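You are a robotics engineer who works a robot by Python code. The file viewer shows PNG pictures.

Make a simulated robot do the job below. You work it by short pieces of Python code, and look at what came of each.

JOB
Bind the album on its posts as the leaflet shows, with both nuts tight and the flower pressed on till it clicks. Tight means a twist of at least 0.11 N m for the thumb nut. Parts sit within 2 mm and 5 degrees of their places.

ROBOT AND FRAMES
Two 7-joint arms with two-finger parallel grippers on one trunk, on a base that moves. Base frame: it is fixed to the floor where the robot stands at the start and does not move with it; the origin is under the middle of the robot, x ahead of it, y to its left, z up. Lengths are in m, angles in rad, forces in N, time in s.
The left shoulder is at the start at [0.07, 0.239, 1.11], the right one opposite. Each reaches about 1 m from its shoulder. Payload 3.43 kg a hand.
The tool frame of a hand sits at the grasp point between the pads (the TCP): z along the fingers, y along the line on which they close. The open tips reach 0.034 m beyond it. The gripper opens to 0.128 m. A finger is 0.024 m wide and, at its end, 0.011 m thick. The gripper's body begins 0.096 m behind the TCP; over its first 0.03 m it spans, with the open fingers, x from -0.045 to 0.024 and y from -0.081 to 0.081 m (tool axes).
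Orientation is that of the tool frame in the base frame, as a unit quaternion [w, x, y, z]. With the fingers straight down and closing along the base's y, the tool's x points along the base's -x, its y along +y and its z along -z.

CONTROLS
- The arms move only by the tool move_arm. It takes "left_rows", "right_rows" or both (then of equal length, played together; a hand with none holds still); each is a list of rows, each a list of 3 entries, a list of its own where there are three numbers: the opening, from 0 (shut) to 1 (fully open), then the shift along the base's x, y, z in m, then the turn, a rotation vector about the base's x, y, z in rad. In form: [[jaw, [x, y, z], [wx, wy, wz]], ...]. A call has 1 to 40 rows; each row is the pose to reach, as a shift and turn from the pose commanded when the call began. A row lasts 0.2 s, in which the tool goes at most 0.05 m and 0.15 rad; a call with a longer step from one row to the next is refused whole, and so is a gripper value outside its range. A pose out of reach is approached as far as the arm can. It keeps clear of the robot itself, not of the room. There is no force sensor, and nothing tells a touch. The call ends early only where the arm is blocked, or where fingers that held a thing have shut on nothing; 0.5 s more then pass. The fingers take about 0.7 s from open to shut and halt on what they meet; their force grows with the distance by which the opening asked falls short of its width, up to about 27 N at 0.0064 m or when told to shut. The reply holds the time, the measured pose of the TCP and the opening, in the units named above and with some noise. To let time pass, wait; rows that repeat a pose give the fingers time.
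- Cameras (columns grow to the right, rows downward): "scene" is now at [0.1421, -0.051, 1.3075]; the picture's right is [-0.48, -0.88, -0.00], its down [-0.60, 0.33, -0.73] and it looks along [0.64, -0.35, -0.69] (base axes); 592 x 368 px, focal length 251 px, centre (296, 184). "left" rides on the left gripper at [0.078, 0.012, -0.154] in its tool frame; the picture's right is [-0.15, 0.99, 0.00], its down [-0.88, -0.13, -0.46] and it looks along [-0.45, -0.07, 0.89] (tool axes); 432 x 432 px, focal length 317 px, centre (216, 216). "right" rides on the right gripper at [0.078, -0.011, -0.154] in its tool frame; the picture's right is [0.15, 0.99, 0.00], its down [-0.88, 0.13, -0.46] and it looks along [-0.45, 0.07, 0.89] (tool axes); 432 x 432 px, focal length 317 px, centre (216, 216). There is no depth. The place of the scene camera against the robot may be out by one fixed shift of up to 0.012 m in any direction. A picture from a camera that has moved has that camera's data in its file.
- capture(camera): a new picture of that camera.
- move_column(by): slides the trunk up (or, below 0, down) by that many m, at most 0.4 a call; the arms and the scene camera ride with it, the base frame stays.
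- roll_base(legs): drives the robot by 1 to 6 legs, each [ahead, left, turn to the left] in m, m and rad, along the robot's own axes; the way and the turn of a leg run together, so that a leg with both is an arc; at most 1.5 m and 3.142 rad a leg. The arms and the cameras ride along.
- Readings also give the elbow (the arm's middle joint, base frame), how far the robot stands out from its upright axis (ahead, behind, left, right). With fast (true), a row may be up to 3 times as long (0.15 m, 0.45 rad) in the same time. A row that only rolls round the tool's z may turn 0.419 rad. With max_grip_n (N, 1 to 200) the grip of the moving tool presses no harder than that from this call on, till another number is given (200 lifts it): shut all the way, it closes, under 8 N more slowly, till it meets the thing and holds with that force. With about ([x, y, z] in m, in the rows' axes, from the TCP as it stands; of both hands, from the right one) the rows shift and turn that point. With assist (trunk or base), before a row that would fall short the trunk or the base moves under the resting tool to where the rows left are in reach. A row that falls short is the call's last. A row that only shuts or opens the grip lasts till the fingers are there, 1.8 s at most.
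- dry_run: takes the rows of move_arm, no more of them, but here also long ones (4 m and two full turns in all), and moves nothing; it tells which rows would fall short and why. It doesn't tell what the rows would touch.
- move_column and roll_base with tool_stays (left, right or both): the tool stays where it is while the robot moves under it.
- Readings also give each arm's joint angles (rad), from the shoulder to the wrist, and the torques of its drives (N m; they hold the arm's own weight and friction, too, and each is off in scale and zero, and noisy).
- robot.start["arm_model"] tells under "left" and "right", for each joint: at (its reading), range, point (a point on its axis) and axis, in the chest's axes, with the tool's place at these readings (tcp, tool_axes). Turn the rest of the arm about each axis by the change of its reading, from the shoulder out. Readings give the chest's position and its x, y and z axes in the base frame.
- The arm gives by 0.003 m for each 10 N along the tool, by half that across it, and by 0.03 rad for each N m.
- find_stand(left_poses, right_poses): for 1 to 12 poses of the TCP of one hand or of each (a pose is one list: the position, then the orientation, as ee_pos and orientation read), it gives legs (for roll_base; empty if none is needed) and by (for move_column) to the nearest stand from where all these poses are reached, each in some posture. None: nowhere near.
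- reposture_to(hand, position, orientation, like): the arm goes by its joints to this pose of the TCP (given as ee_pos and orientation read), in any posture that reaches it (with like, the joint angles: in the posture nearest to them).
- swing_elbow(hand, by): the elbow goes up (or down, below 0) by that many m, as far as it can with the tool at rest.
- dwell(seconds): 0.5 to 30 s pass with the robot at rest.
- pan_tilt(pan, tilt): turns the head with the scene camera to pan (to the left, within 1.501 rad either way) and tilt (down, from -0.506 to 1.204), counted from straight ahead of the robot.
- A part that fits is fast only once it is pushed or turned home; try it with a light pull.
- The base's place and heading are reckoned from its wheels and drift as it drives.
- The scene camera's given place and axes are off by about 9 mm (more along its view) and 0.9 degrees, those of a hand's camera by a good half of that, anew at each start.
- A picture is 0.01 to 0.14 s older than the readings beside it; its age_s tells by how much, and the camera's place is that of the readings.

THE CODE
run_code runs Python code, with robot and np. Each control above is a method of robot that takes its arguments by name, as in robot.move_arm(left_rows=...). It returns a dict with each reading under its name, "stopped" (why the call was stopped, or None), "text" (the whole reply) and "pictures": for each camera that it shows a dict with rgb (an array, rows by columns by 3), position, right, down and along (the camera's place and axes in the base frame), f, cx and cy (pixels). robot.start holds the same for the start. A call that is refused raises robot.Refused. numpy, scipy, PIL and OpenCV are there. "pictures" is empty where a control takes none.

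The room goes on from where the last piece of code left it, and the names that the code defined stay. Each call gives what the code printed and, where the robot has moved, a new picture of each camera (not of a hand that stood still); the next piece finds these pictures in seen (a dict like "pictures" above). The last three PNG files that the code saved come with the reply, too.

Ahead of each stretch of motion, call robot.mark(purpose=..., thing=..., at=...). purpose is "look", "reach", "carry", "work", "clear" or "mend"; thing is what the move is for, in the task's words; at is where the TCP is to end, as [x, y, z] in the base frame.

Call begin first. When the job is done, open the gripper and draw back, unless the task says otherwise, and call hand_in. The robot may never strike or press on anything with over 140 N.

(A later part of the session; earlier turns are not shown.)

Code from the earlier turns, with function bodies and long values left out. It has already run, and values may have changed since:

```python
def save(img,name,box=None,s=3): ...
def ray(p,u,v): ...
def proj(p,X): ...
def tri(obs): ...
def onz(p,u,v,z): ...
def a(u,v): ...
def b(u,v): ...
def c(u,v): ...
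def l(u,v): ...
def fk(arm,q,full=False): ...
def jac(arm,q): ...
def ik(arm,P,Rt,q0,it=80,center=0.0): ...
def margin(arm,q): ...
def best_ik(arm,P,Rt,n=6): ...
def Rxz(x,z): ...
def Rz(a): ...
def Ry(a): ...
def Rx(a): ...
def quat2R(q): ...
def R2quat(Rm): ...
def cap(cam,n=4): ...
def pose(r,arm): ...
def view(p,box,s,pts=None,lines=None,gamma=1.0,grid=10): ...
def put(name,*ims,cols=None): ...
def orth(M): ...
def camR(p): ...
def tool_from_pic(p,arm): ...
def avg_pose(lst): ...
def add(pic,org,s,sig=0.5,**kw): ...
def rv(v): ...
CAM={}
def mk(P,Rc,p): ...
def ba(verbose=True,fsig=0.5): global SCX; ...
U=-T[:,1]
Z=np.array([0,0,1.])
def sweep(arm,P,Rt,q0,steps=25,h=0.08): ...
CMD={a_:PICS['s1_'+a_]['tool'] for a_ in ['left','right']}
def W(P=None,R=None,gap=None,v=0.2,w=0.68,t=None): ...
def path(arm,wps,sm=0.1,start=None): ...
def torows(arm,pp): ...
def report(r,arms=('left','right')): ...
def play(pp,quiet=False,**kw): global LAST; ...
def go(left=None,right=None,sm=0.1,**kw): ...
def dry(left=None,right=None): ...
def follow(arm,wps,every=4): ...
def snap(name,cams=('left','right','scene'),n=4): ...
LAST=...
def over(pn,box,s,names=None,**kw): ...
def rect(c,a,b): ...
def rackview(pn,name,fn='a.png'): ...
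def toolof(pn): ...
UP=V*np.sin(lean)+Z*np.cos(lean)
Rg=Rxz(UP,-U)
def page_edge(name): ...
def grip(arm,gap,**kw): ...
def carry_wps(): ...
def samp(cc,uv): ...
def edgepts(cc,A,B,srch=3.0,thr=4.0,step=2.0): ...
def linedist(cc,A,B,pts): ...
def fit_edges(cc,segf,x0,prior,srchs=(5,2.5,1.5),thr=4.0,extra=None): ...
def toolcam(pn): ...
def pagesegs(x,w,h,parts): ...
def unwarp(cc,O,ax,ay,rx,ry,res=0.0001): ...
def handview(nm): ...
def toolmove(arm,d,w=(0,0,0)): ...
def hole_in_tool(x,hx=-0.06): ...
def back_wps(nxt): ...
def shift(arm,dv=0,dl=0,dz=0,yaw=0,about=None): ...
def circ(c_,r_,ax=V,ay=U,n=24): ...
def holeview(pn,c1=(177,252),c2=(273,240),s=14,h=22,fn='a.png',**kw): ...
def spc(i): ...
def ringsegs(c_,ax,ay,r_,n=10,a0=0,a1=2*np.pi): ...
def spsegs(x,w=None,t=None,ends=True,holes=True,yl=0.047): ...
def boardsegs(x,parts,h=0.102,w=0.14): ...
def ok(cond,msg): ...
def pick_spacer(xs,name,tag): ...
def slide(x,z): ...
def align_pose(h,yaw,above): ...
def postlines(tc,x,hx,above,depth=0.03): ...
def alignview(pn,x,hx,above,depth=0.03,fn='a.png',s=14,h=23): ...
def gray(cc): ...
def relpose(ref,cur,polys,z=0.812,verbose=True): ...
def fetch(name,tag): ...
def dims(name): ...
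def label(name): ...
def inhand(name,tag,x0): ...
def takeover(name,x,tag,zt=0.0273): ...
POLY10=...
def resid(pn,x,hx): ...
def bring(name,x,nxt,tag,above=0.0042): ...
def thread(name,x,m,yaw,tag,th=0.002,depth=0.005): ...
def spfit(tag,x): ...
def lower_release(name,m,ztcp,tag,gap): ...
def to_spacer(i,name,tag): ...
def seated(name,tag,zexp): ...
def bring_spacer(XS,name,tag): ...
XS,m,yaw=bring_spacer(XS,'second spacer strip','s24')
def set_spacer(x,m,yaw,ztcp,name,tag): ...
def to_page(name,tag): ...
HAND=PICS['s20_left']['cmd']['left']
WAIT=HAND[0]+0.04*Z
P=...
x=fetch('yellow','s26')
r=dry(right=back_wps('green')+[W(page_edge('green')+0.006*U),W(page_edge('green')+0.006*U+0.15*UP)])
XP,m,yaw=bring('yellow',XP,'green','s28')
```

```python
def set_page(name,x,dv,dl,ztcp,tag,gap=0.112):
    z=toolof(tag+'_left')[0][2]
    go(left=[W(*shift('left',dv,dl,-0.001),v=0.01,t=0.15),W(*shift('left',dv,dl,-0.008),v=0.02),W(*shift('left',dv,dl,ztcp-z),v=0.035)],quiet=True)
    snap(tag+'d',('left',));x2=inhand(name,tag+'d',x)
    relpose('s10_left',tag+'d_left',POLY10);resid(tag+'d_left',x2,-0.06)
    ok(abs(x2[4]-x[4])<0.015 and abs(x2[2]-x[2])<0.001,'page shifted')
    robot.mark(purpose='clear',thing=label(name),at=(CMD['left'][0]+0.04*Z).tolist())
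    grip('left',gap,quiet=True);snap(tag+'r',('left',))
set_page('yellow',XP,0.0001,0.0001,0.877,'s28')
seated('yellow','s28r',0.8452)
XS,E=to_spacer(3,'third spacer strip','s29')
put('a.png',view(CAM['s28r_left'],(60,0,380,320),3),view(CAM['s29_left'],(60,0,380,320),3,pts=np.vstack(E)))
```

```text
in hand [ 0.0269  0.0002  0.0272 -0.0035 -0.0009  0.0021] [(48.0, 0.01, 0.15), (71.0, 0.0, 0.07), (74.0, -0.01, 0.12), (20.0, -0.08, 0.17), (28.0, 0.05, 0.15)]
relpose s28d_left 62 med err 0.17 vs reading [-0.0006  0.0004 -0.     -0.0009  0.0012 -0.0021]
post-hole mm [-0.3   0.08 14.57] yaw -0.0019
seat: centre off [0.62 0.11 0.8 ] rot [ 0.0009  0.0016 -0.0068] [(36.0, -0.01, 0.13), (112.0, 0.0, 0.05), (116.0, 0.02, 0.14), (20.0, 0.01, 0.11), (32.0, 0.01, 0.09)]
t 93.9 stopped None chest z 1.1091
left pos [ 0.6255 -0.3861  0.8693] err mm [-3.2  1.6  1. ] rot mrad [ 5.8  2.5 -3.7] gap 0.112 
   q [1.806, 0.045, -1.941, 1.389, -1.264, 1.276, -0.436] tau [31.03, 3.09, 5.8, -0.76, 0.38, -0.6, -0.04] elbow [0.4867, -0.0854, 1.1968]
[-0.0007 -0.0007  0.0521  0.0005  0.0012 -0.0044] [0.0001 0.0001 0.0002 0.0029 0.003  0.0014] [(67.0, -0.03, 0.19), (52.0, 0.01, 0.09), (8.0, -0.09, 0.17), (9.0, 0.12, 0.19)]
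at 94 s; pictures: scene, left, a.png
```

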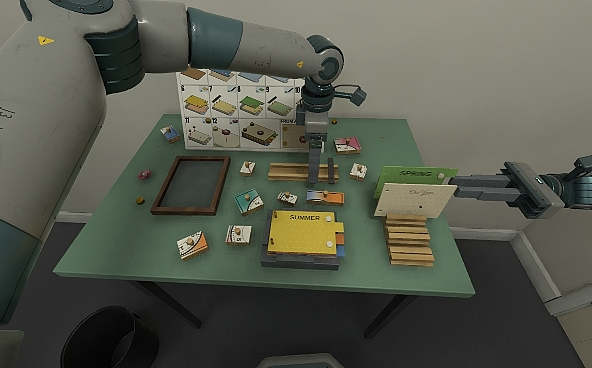

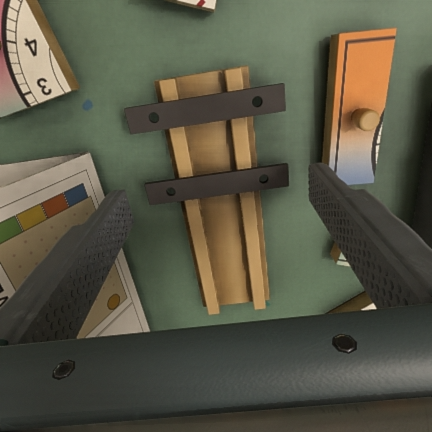

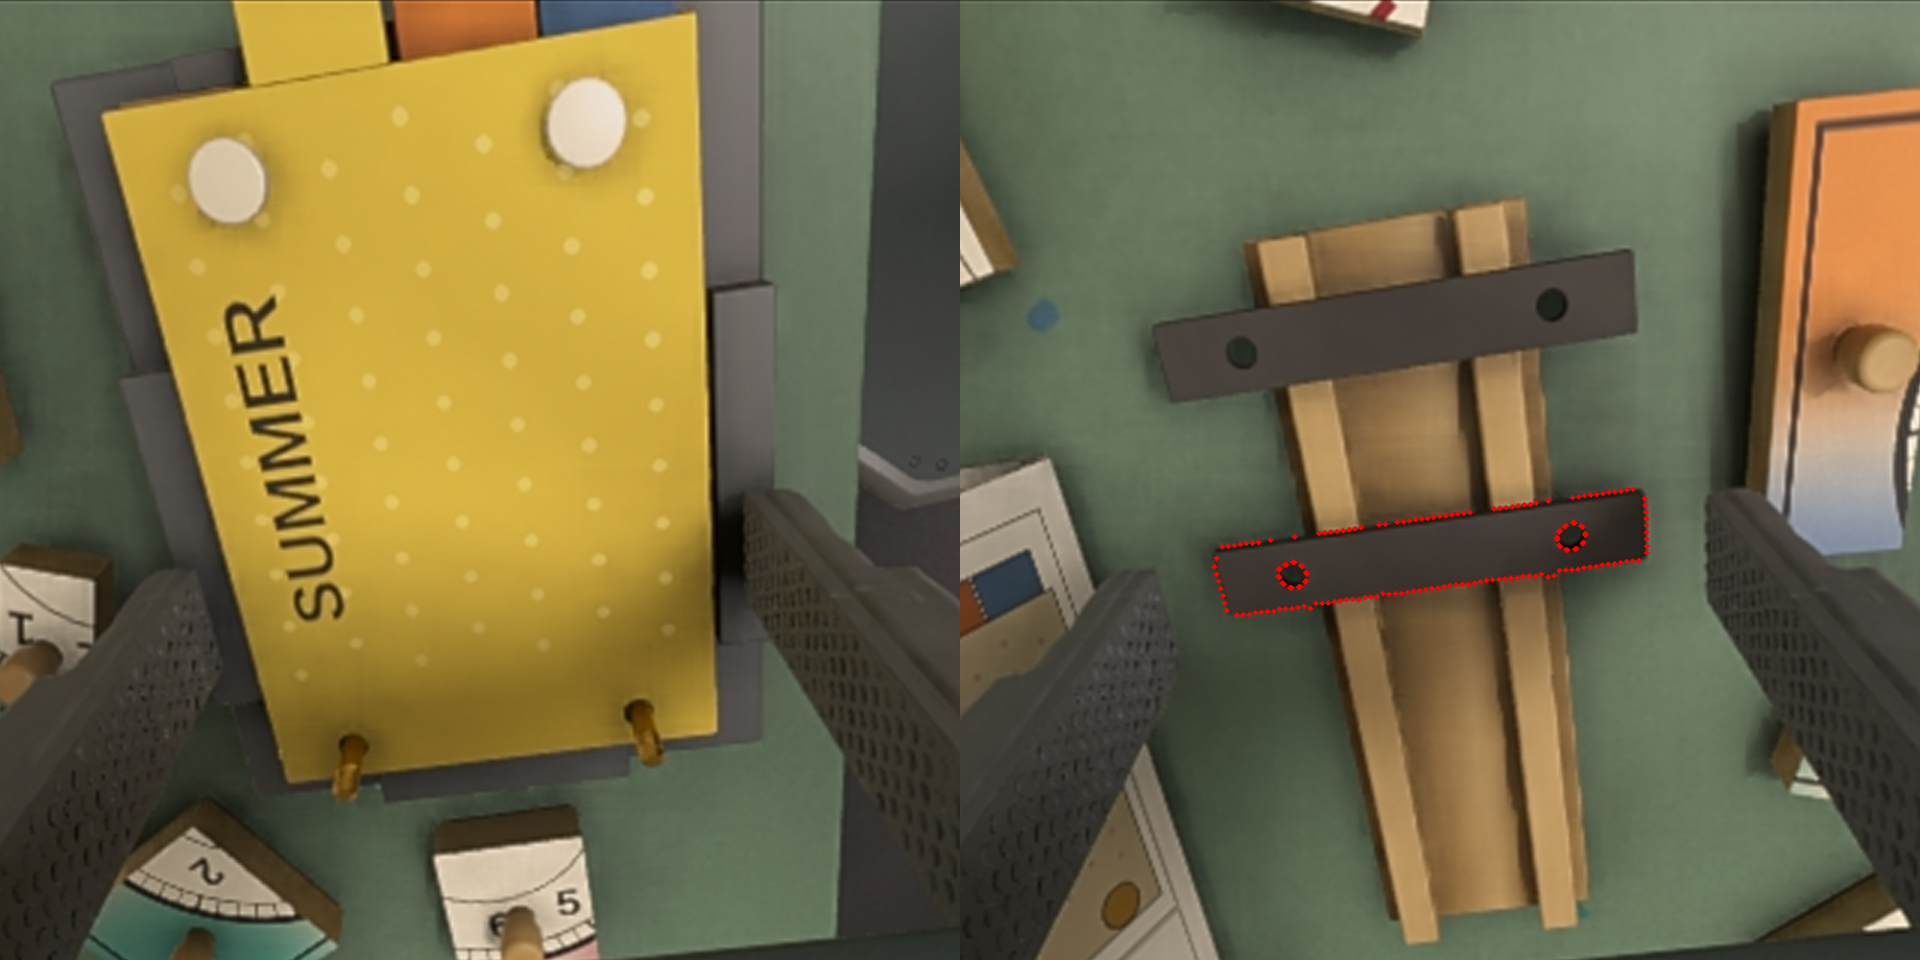

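```python
XS,m,yaw=bring_spacer(XS,'third spacer strip','s30')
```

```text
gap 0.0975
[-0.0003  0.0002  0.028   0.0002 -0.0004  0.0041] [0.0001 0.0001 0.0003 0.0048 0.0081 0.0024] [(70.0, 0.04, 0.17), (40.0, -0.02, 0.1)]
t 99.0 stopped None chest z 1.1089
left pos [ 0.426  -0.2836  0.8985] err mm [-3.1  2.   1.2] rot mrad [ 2.8 -0.2  2.2] gap 0.0975 
   q [2.0, 0.312, -1.962, 2.217, -1.377, 1.136, 0.101] tau [24.94, 0.54, 4.81, -0.75, 0.3, -0.68, -0.03] elbow [0.4541, 0.0265, 1.274]
in hand [-0.0004  0.0002  0.0284  0.0002 -0.0121  0.0033] [(70.0, 0.07, 0.23), (61.0, -0.03, 0.12)] 0.0975
relpose s30_left 84 med err 0.14 vs reading [-0.0001  0.0007 -0.0005 -0.0034  0.0023 -0.0025]
post-hole mm [ 0.22 -0.01 -5.01] yaw -0.0005
at 99 s; pictures: scene, left, a.png
```

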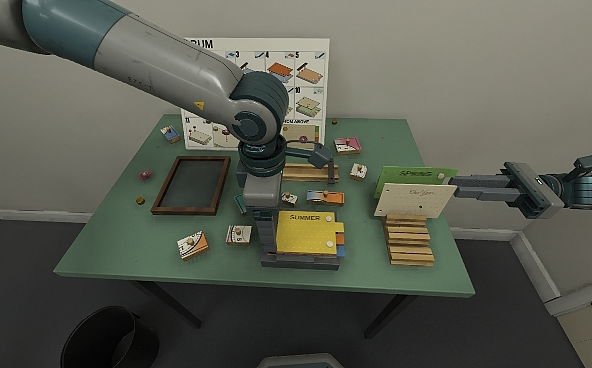

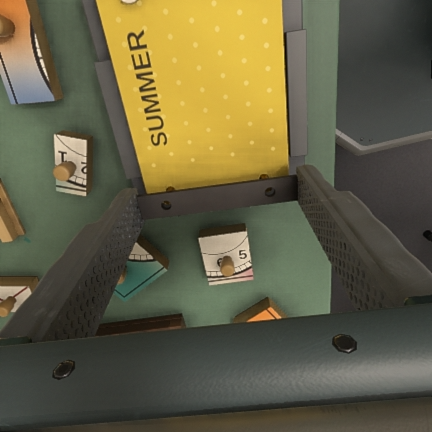

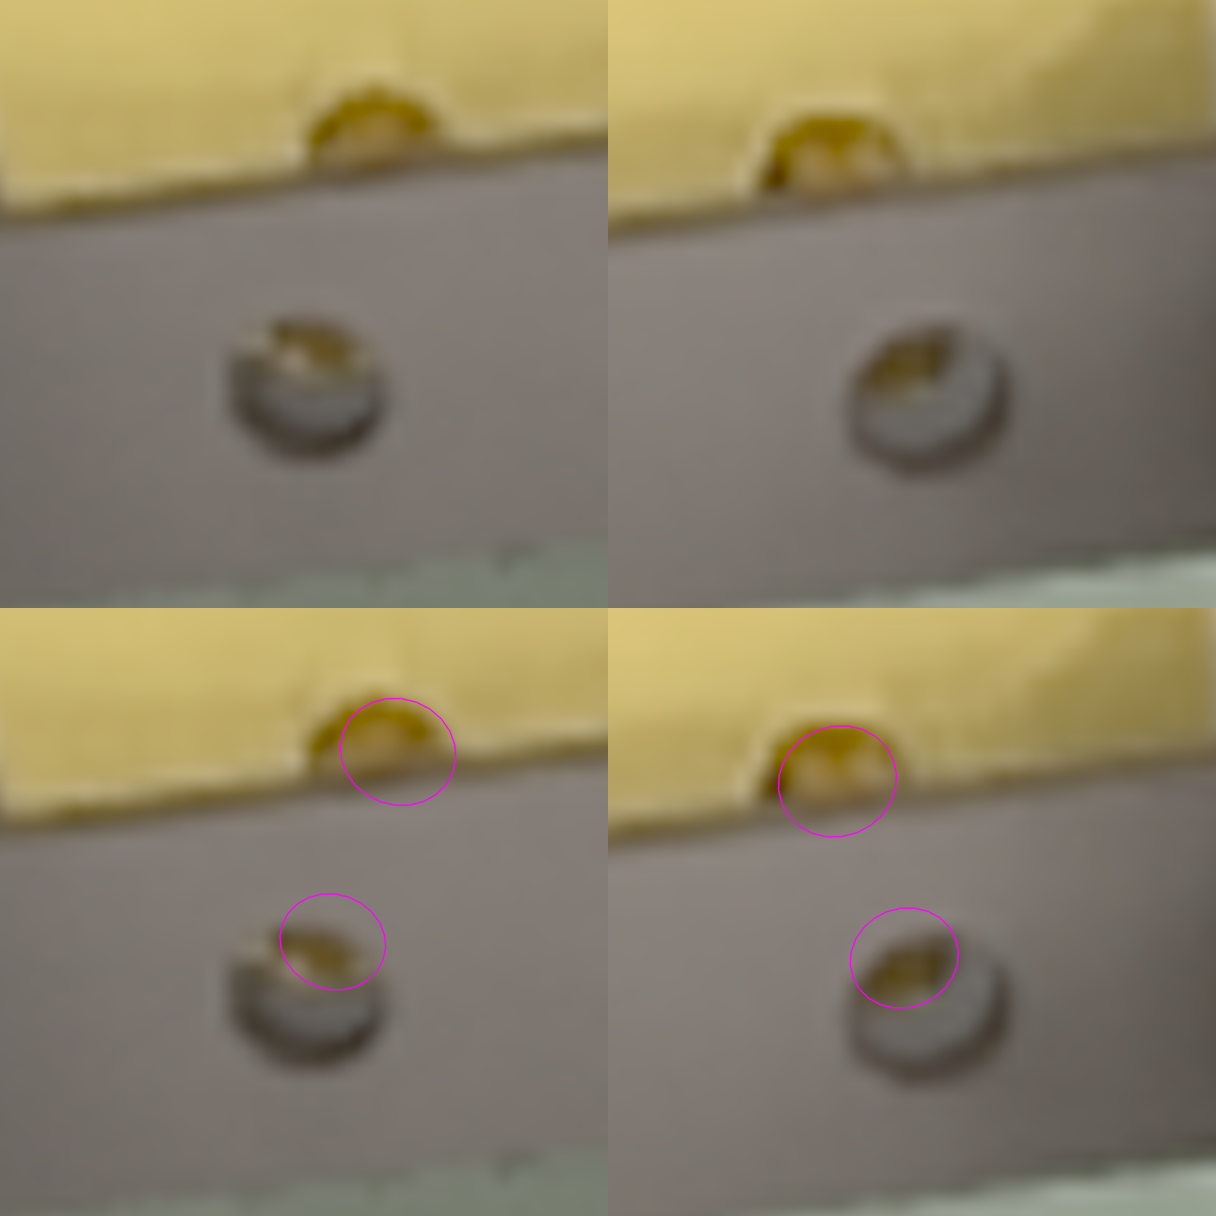

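```python
set_spacer(XS,m+[-0.0001,0.0001,0],0,0.8812,'third spacer strip','s30')
to_page('green','s31')
```

```text
in hand [-0.0004  0.0002  0.0284  0.0003 -0.0029  0.0042] [(54.0, -0.05, 0.39), (71.0, 0.02, 0.1)] 0.0975
t 103.4 stopped None chest z 1.1087
left pos [ 0.4739 -0.3414  1.1232] err mm [-1.8  1.7  1.2] rot mrad [0.2 2.8 5.3] gap 0.1157 
   q [2.241, 0.237, -1.705, 1.77, -0.927, 1.491, -0.222] tau [24.93, 3.15, 5.33, -3.03, 0.31, -0.77, 0.05] elbow [0.406, -0.006, 1.3693]
right pos [ 0.4887 -0.6546  0.8868] err mm [ 0.1  0.6 -1.9] rot mrad [3.2 3.3 1.1] gap 0.0223 
   q [-1.15, 2.012, 0.264, 1.716, 0.539, 1.265, -2.498] tau [17.12, 7.56, 7.67, -1.71, 0.5, 0.87, 0.06] elbow [0.2604, -0.9423, 1.1595]
at 103 s; pictures: scene, right, left, c.png, b.png
```

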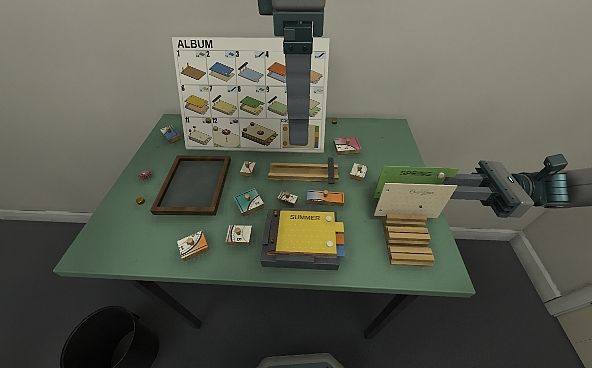

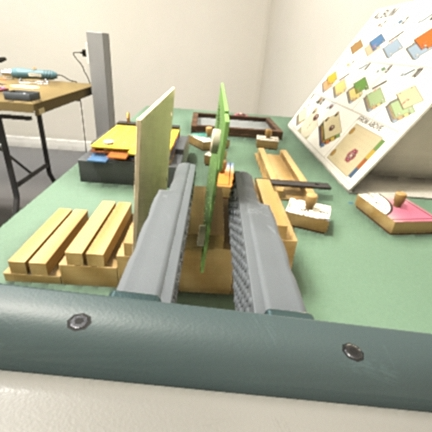

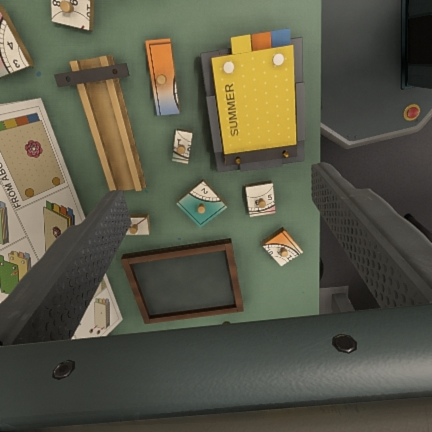

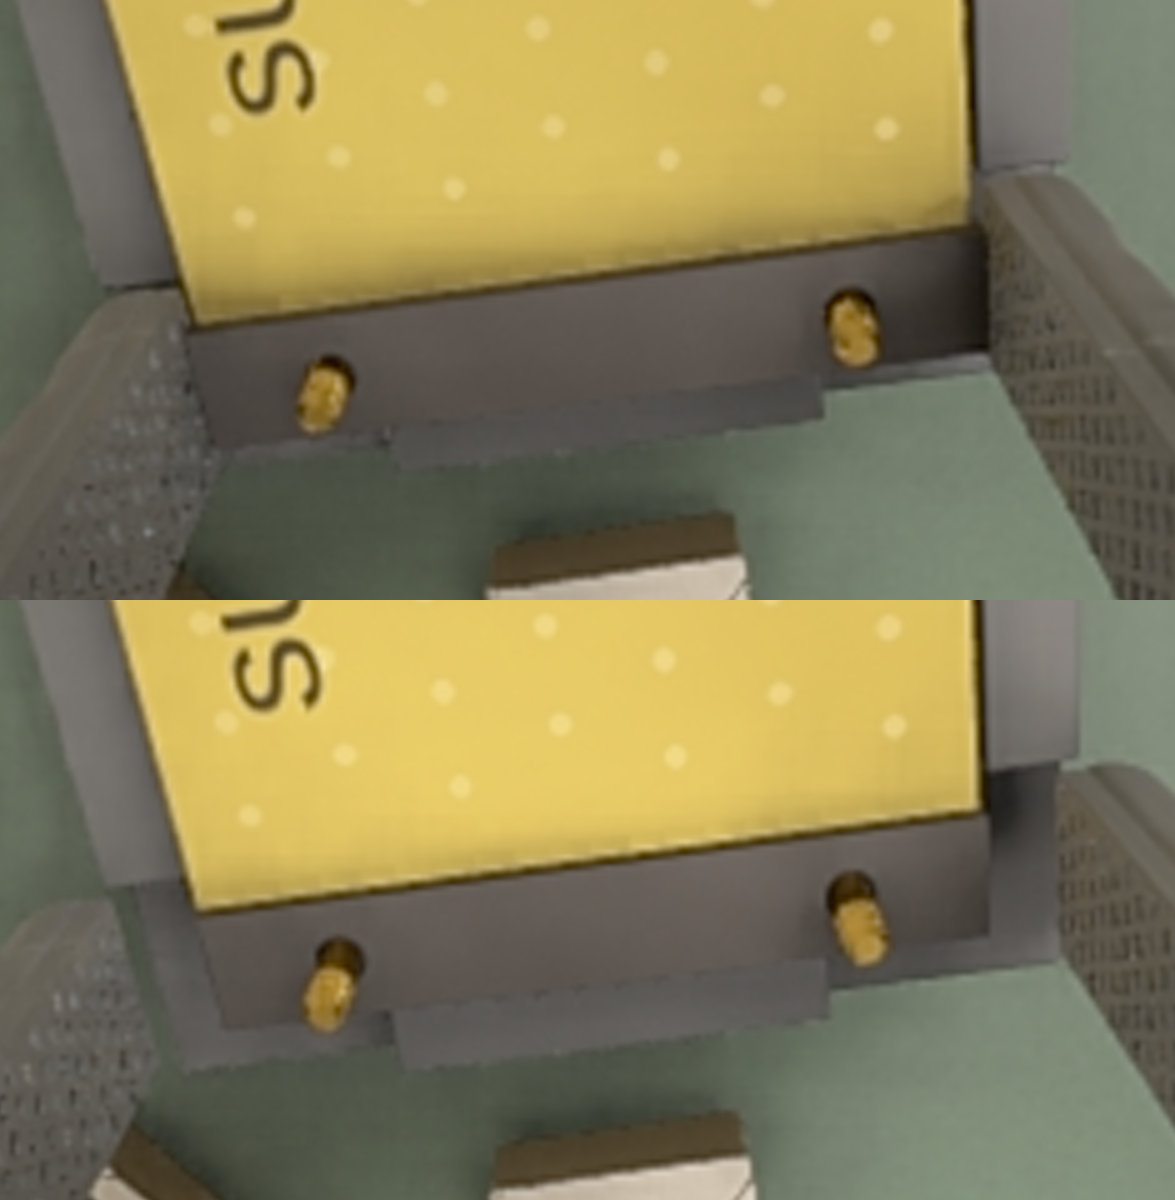

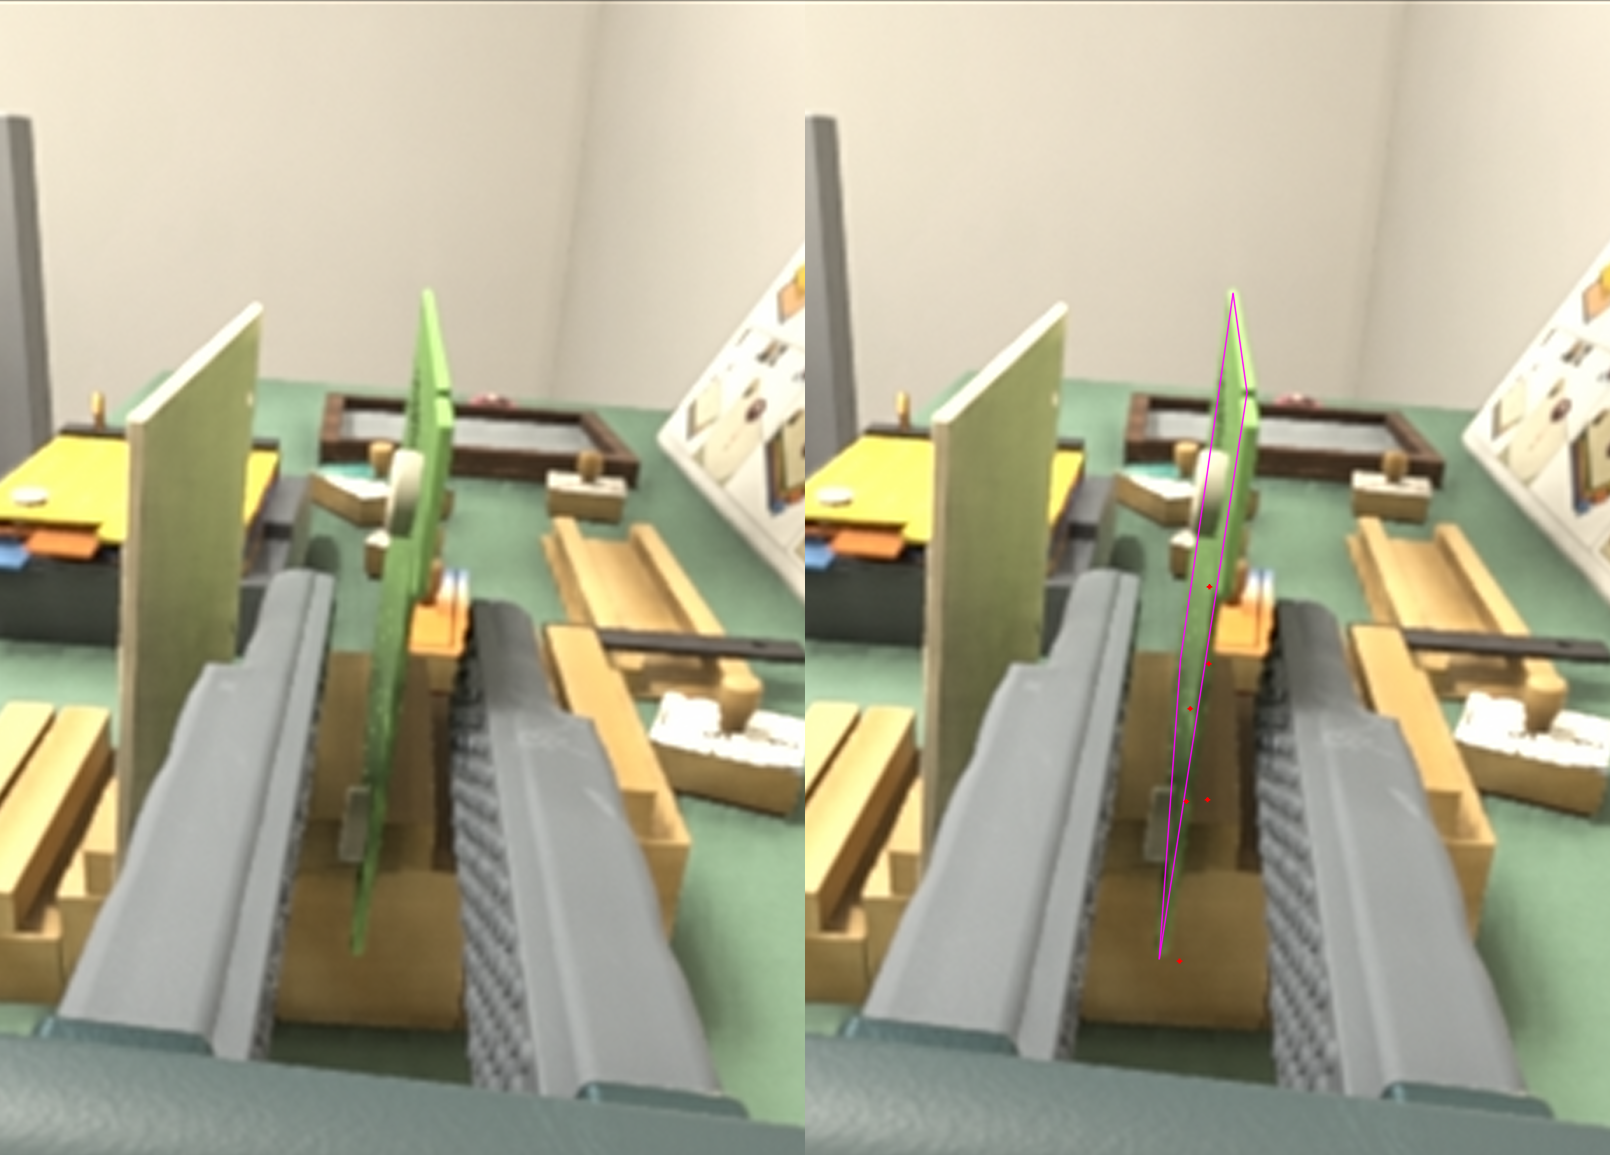

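```python
x=fetch('green','s32')
ok(abs(x[0]-0.0259)<0.005 and abs(x[1])<0.005 and abs(x[2]-0.068)<0.004,'page pose')
XP=takeover('green',x,'s33')
r=dry(right=back_wps('cover')+[W(page_edge('cover')+0.006*U),W(page_edge('cover')+0.006*U+0.15*UP)]);ok('every row' in r['text'],'reach')
XP,m,yaw=bring('green',XP,'cover','s34')
rackview('s34_right','cover','b.png')
```

```text
gap 0.0008
20 rows: every row is in reach
t 108.5 stopped None chest z 1.1082
right pos [ 0.4592 -0.4405  1.0554] err mm [-1.1  1.   0.4] rot mrad [5.7 1.1 0.5] gap 0.0008 
   q [-0.756, 2.325, 0.229, 2.304, 1.131, 0.888, -1.278] tau [17.06, 9.54, 7.62, -1.3, 0.36, 0.9, 0.06] elbow [0.2999, -0.8635, 1.3031]
[ 0.0273  0.0005  0.0678  0.0009  0.0016 -0.0046] [0.     0.     0.0001 0.003  0.0016 0.0005] [(56.0, -0.01, 0.15), (94.0, -0.02, 0.1), (97.0, -0.02, 0.21), (26.0, -0.05, 0.31)]
in hand [ 0.0255 -0.0006  0.0268  0.0026 -0.0008  0.0043] [(51.0, 0.0, 0.09), (71.0, 0.03, 0.14), (74.0, -0.05, 0.27), (31.0, -0.07, 0.25)]
gap 0.0973
in hand [ 0.0257  0.0002  0.0269  0.0041 -0.0055  0.0054] [(50.0, 0.01, 0.11), (71.0, 0.01, 0.1), (74.0, -0.02, 0.26), (32.0, -0.33, 0.72)]
26 rows: every row is in reach
t 116.6 stopped None chest z 1.1098
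left pos [ 0.4226 -0.3161  0.8975] err mm [-2.7  3.1  3. ] rot mrad [ 4.3  1.2 -0.4] gap 0.0973 
   q [2.007, 0.223, -1.963, 2.169, -1.353, 1.107, 0.127] tau [24.98, 1.62, 5.0, -1.35, 0.4, -0.6, 0.06] elbow [0.4576, -0.0127, 1.2798]
right pos [ 0.4415 -0.7073  0.879 ] err mm [ 0.7  0.8 -1. ] rot mrad [3.3 5.4 1. ] gap 0.0218 
   q [-1.063, 1.852, 0.194, 1.691, 0.375, 1.333, -2.428] tau [13.66, 10.9, 7.35, -1.18, 0.57, 0.75, 0.06] elbow [0.1976, -0.968, 1.1423]
in hand [ 0.0258  0.0002  0.0268 -0.0001 -0.0039  0.0042] [(51.0, 0.01, 0.18), (71.0, 0.0, 0.05), (74.0, -0.02, 0.15), (32.0, -0.0, 0.13)]
relpose s34_left 64 med err 0.1 vs reading [ 0.0002 -0.0005 -0.0022 -0.0008  0.0014 -0.0003]
post-hole mm [ 0.1  -0.28 -4.48] yaw -0.0002
at 117 s; pictures: scene, right, left, a.png, b.png
```

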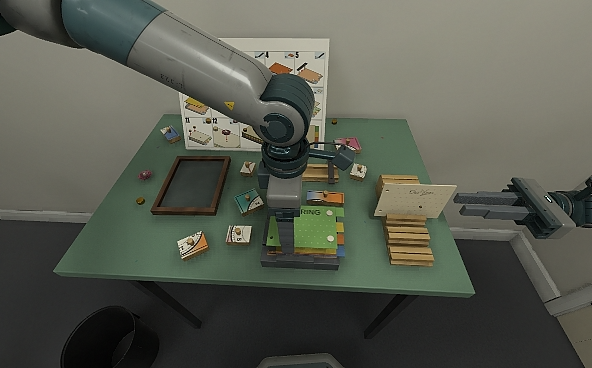

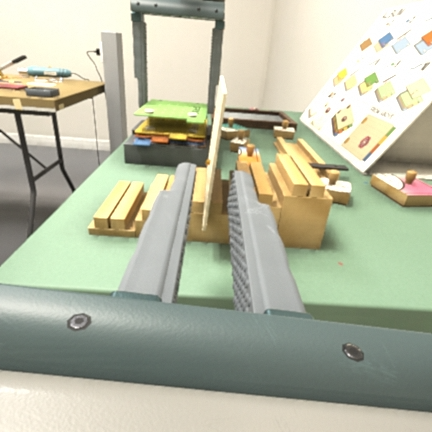

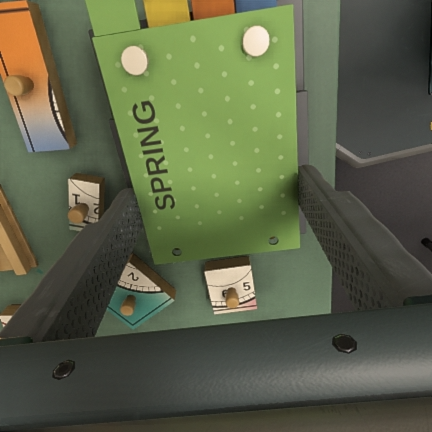

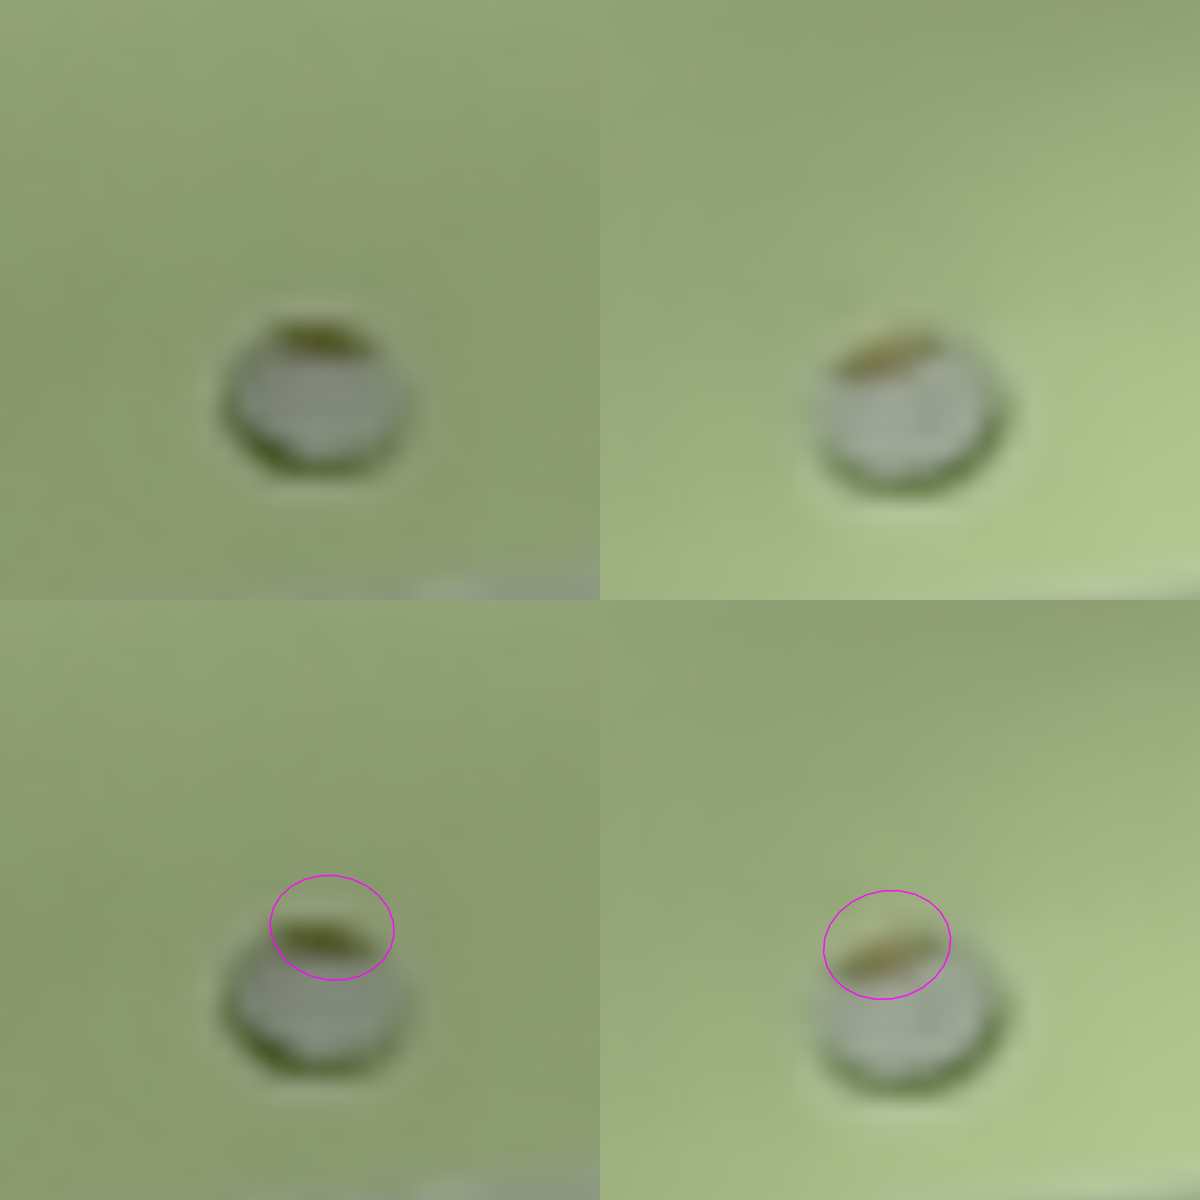

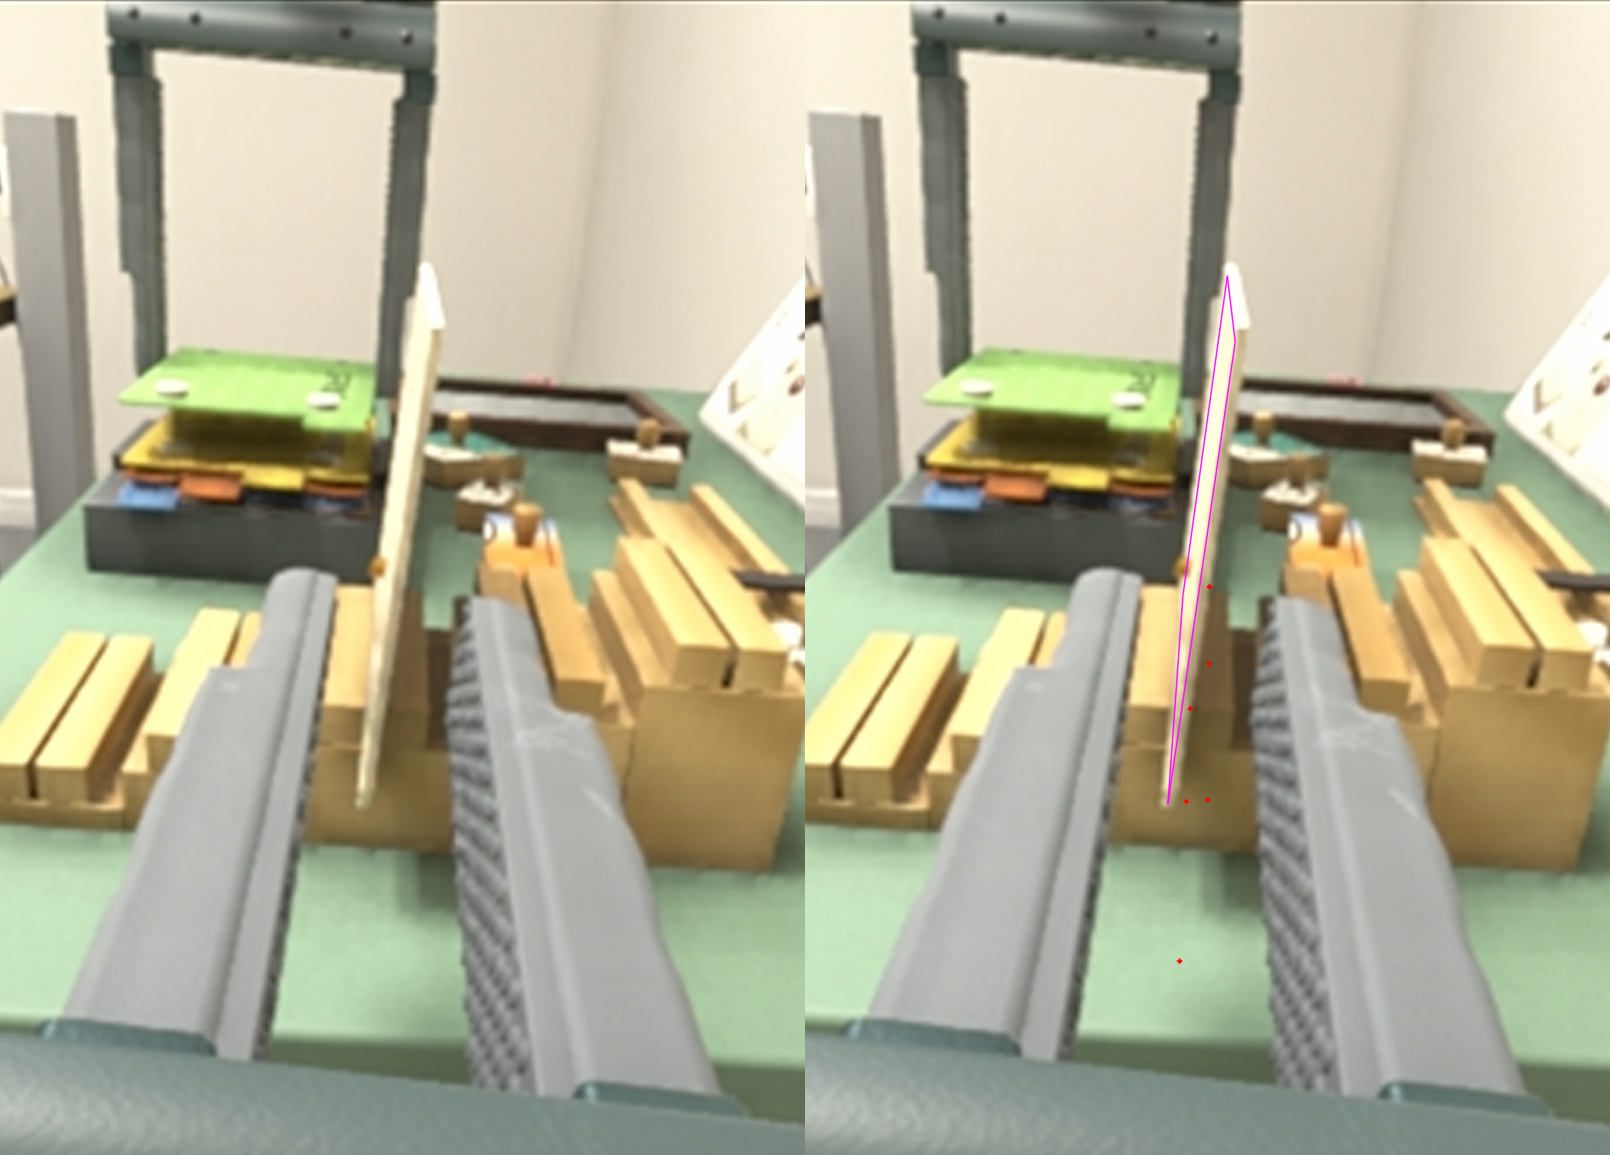

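```python
set_page('green',XP,0.0,-0.0002,0.8828,'s34')
seated('green','s34r',0.8502)
XS,E=to_spacer(4,'fourth spacer strip','s35')
put('a.png',view(CAM['s34r_left'],(60,0,380,320),3),view(CAM['s35_left'],(60,0,380,320),3,pts=np.vstack(E)))
```

```text
in hand [ 0.0258  0.0002  0.0268  0.0002 -0.0051  0.004 ] [(51.0, 0.01, 0.16), (71.0, 0.01, 0.07), (74.0, -0.02, 0.13), (32.0, -0.0, 0.14)]
relpose s34d_left 62 med err 0.2 vs reading [-0.0002 -0.0003  0.0001 -0.0036  0.0011 -0.0025]
post-hole mm [0.3  0.26 8.69] yaw 0.0022
seat: centre off [-0.16 -0.21  1.76] rot [-0.0026  0.0051 -0.001 ] [(35.0, 0.05, 0.14), (112.0, 0.02, 0.08), (115.0, -0.01, 0.22), (31.0, -0.01, 0.09)]
t 121.3 stopped None chest z 1.1095
left pos [ 0.6199 -0.4349  0.8687] err mm [-3.4  2.1  0.4] rot mrad [ 4.3  1.2 -2.4] gap 0.1121 
   q [1.794, -0.058, -1.929, 1.297, -1.248, 1.288, -0.422] tau [31.04, 3.14, 5.05, -0.96, 0.27, -0.68, 0.02] elbow [0.4853, -0.1327, 1.1942]
[ 0.0004 -0.0008  0.0514  0.001   0.0012 -0.0046] [0.0001 0.0001 0.0002 0.0029 0.003  0.0014] [(66.0, -0.01, 0.14), (52.0, 0.03, 0.09), (8.0, -0.1, 0.16), (9.0, 0.01, 0.11)]
at 121 s; pictures: scene, left, a.png
```

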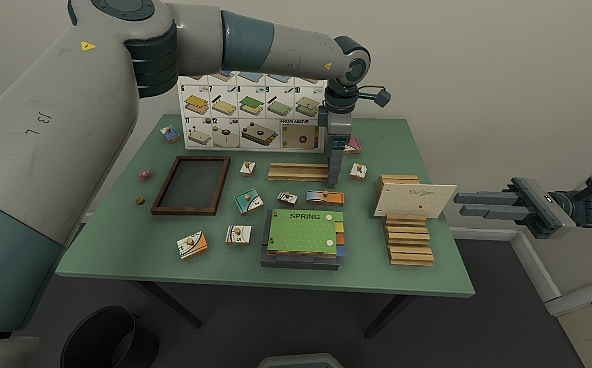

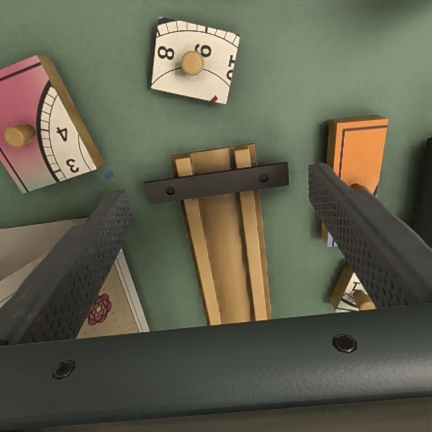

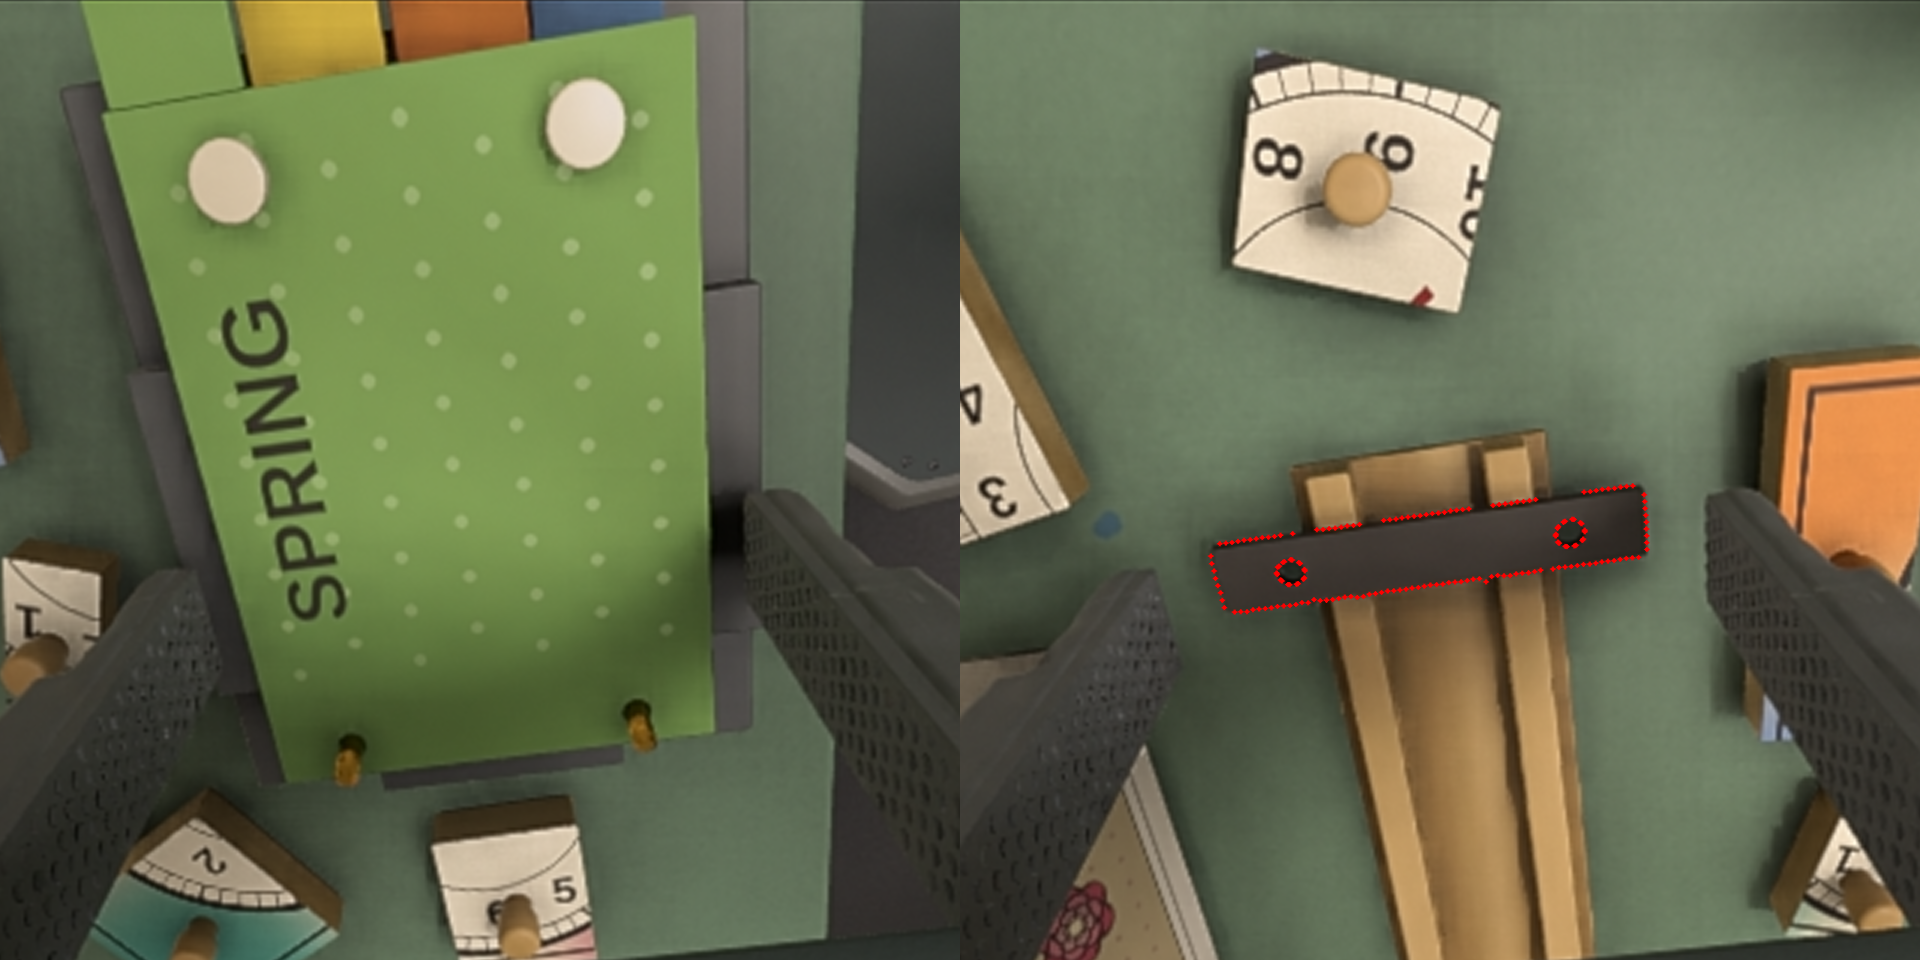

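```python
XS,m,yaw=bring_spacer(XS,'fourth spacer strip','s36')
```

```text
gap 0.0977
[-0.0009  0.0003  0.0295  0.0013  0.0005  0.0013] [0.0001 0.0001 0.0003 0.0049 0.0084 0.0024] [(68.0, 0.05, 0.19), (39.0, -0.03, 0.14)]
t 126.6 stopped None chest z 1.1104
left pos [ 0.4269 -0.2849  0.8994] err mm [-2.4  1.1  1.3] rot mrad [5.8 2.5 3.7] gap 0.0977 
   q [2.014, 0.304, -1.977, 2.21, -1.36, 1.124, 0.087] tau [24.7, 0.47, 5.01, -0.7, 0.27, -0.66, 0.09] elbow [0.4508, 0.0217, 1.2773]
in hand [-0.0007  0.0004  0.0292  0.0014 -0.0063  0.0011] [(68.0, 0.03, 0.25), (65.0, -0.02, 0.12)] 0.0977
relpose s36_left 84 med err 0.09 vs reading [-0.0008  0.0013 -0.0003 -0.0032  0.0019 -0.0038]
post-hole mm [ 0.1  -0.06 -5.42] yaw 0.0006
at 127 s; pictures: scene, left, a.png
```

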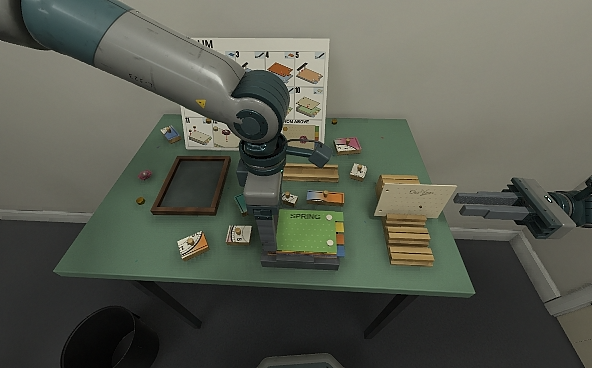

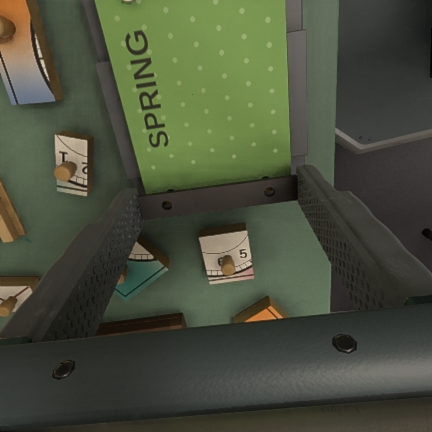

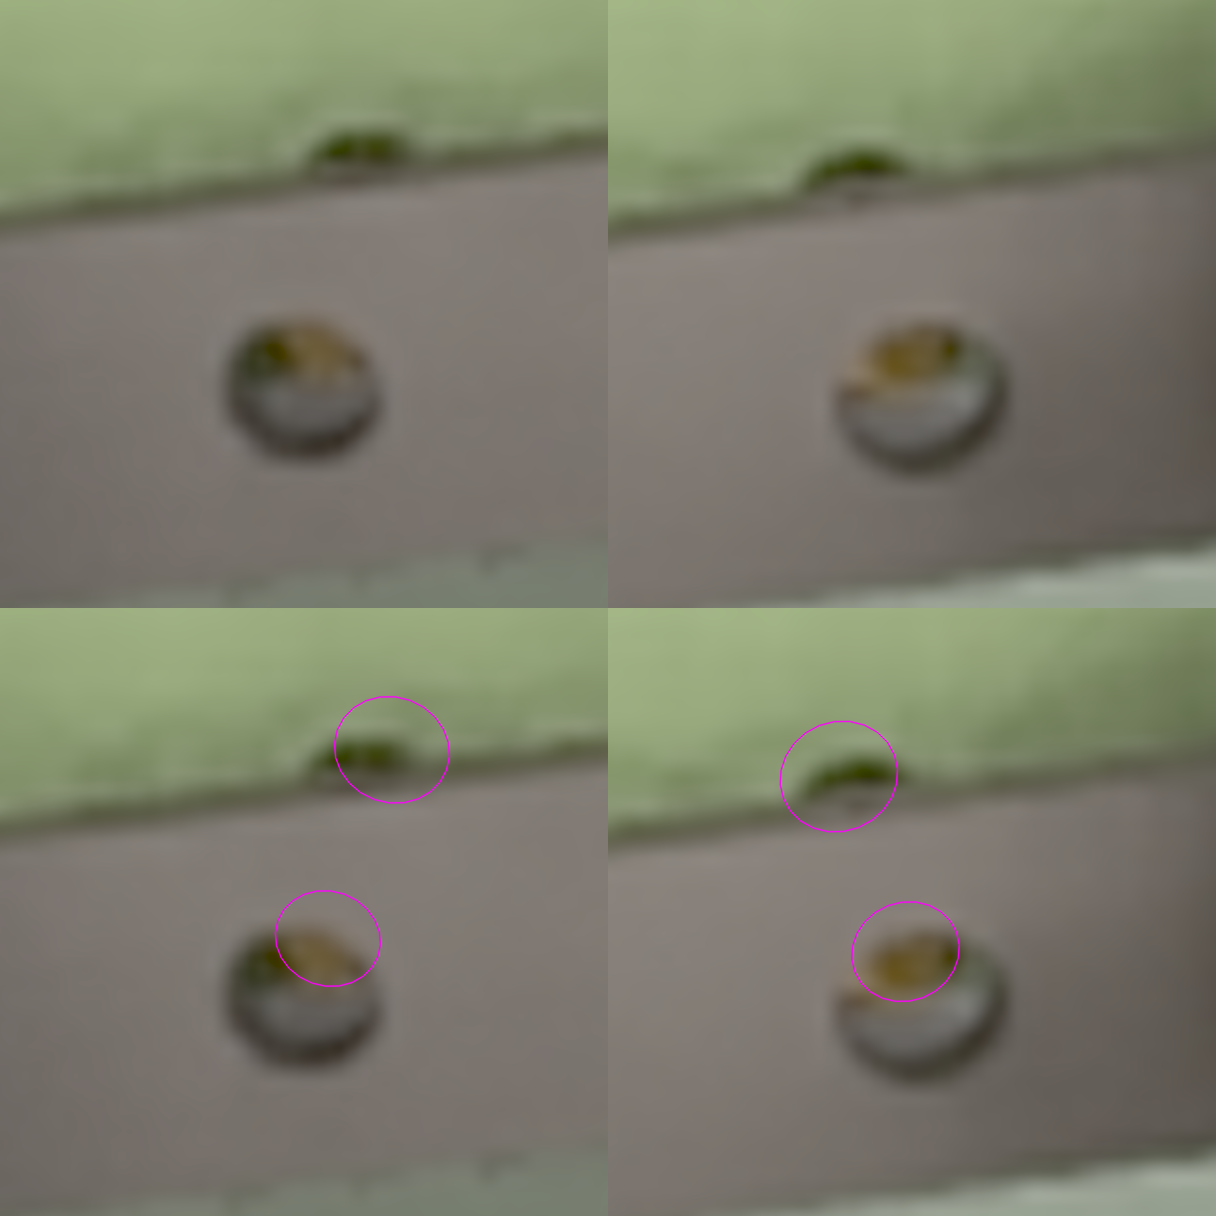

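```python
set_spacer(XS,m+[-0.0001,0.0001,0],0,0.8885,'fourth spacer strip','s36')
e=page_edge('cover')
robot.mark(purpose='reach',thing='front cover',at=(e+0.006*U).tolist())
P=CMD['left'][0]
go(left=[W(P+0.04*Z,v=0.15),W(WAIT,HAND[1],gap=0.121)],right=[W(t=0.8),W(e+0.006*U,Rg,v=0.1)])
snap('s37');rackview('s37_right','cover','b.png')
```

```text
in hand [-0.0007  0.0004  0.0292  0.0015  0.0021  0.0017] [(65.0, -0.03, 0.32), (71.0, 0.02, 0.09)] 0.0977
t 130.8 stopped None chest z 1.1091
left pos [ 0.4721 -0.3423  1.1231] err mm [-3.6  0.8  1.1] rot mrad [ 5.8  2.5 -0.4] gap 0.1215 
   q [2.244, 0.234, -1.709, 1.768, -0.923, 1.491, -0.23] tau [25.02, 2.37, 4.88, -3.71, 0.49, -0.61, 0.04] elbow [0.403, -0.0066, 1.3701]
right pos [ 0.448  -0.6525  0.879 ] err mm [ 1. -0. -1.] rot mrad [3.3 5.4 1. ] gap 0.0218 
   q [-1.119, 1.899, 0.258, 1.812, 0.435, 1.196, -2.484] tau [14.72, 8.91, 7.96, -0.37, 0.54, 0.82, 0.22] elbow [0.22, -0.959, 1.1446]
at 131 s; pictures: scene, right, left, c.png, b.png
```

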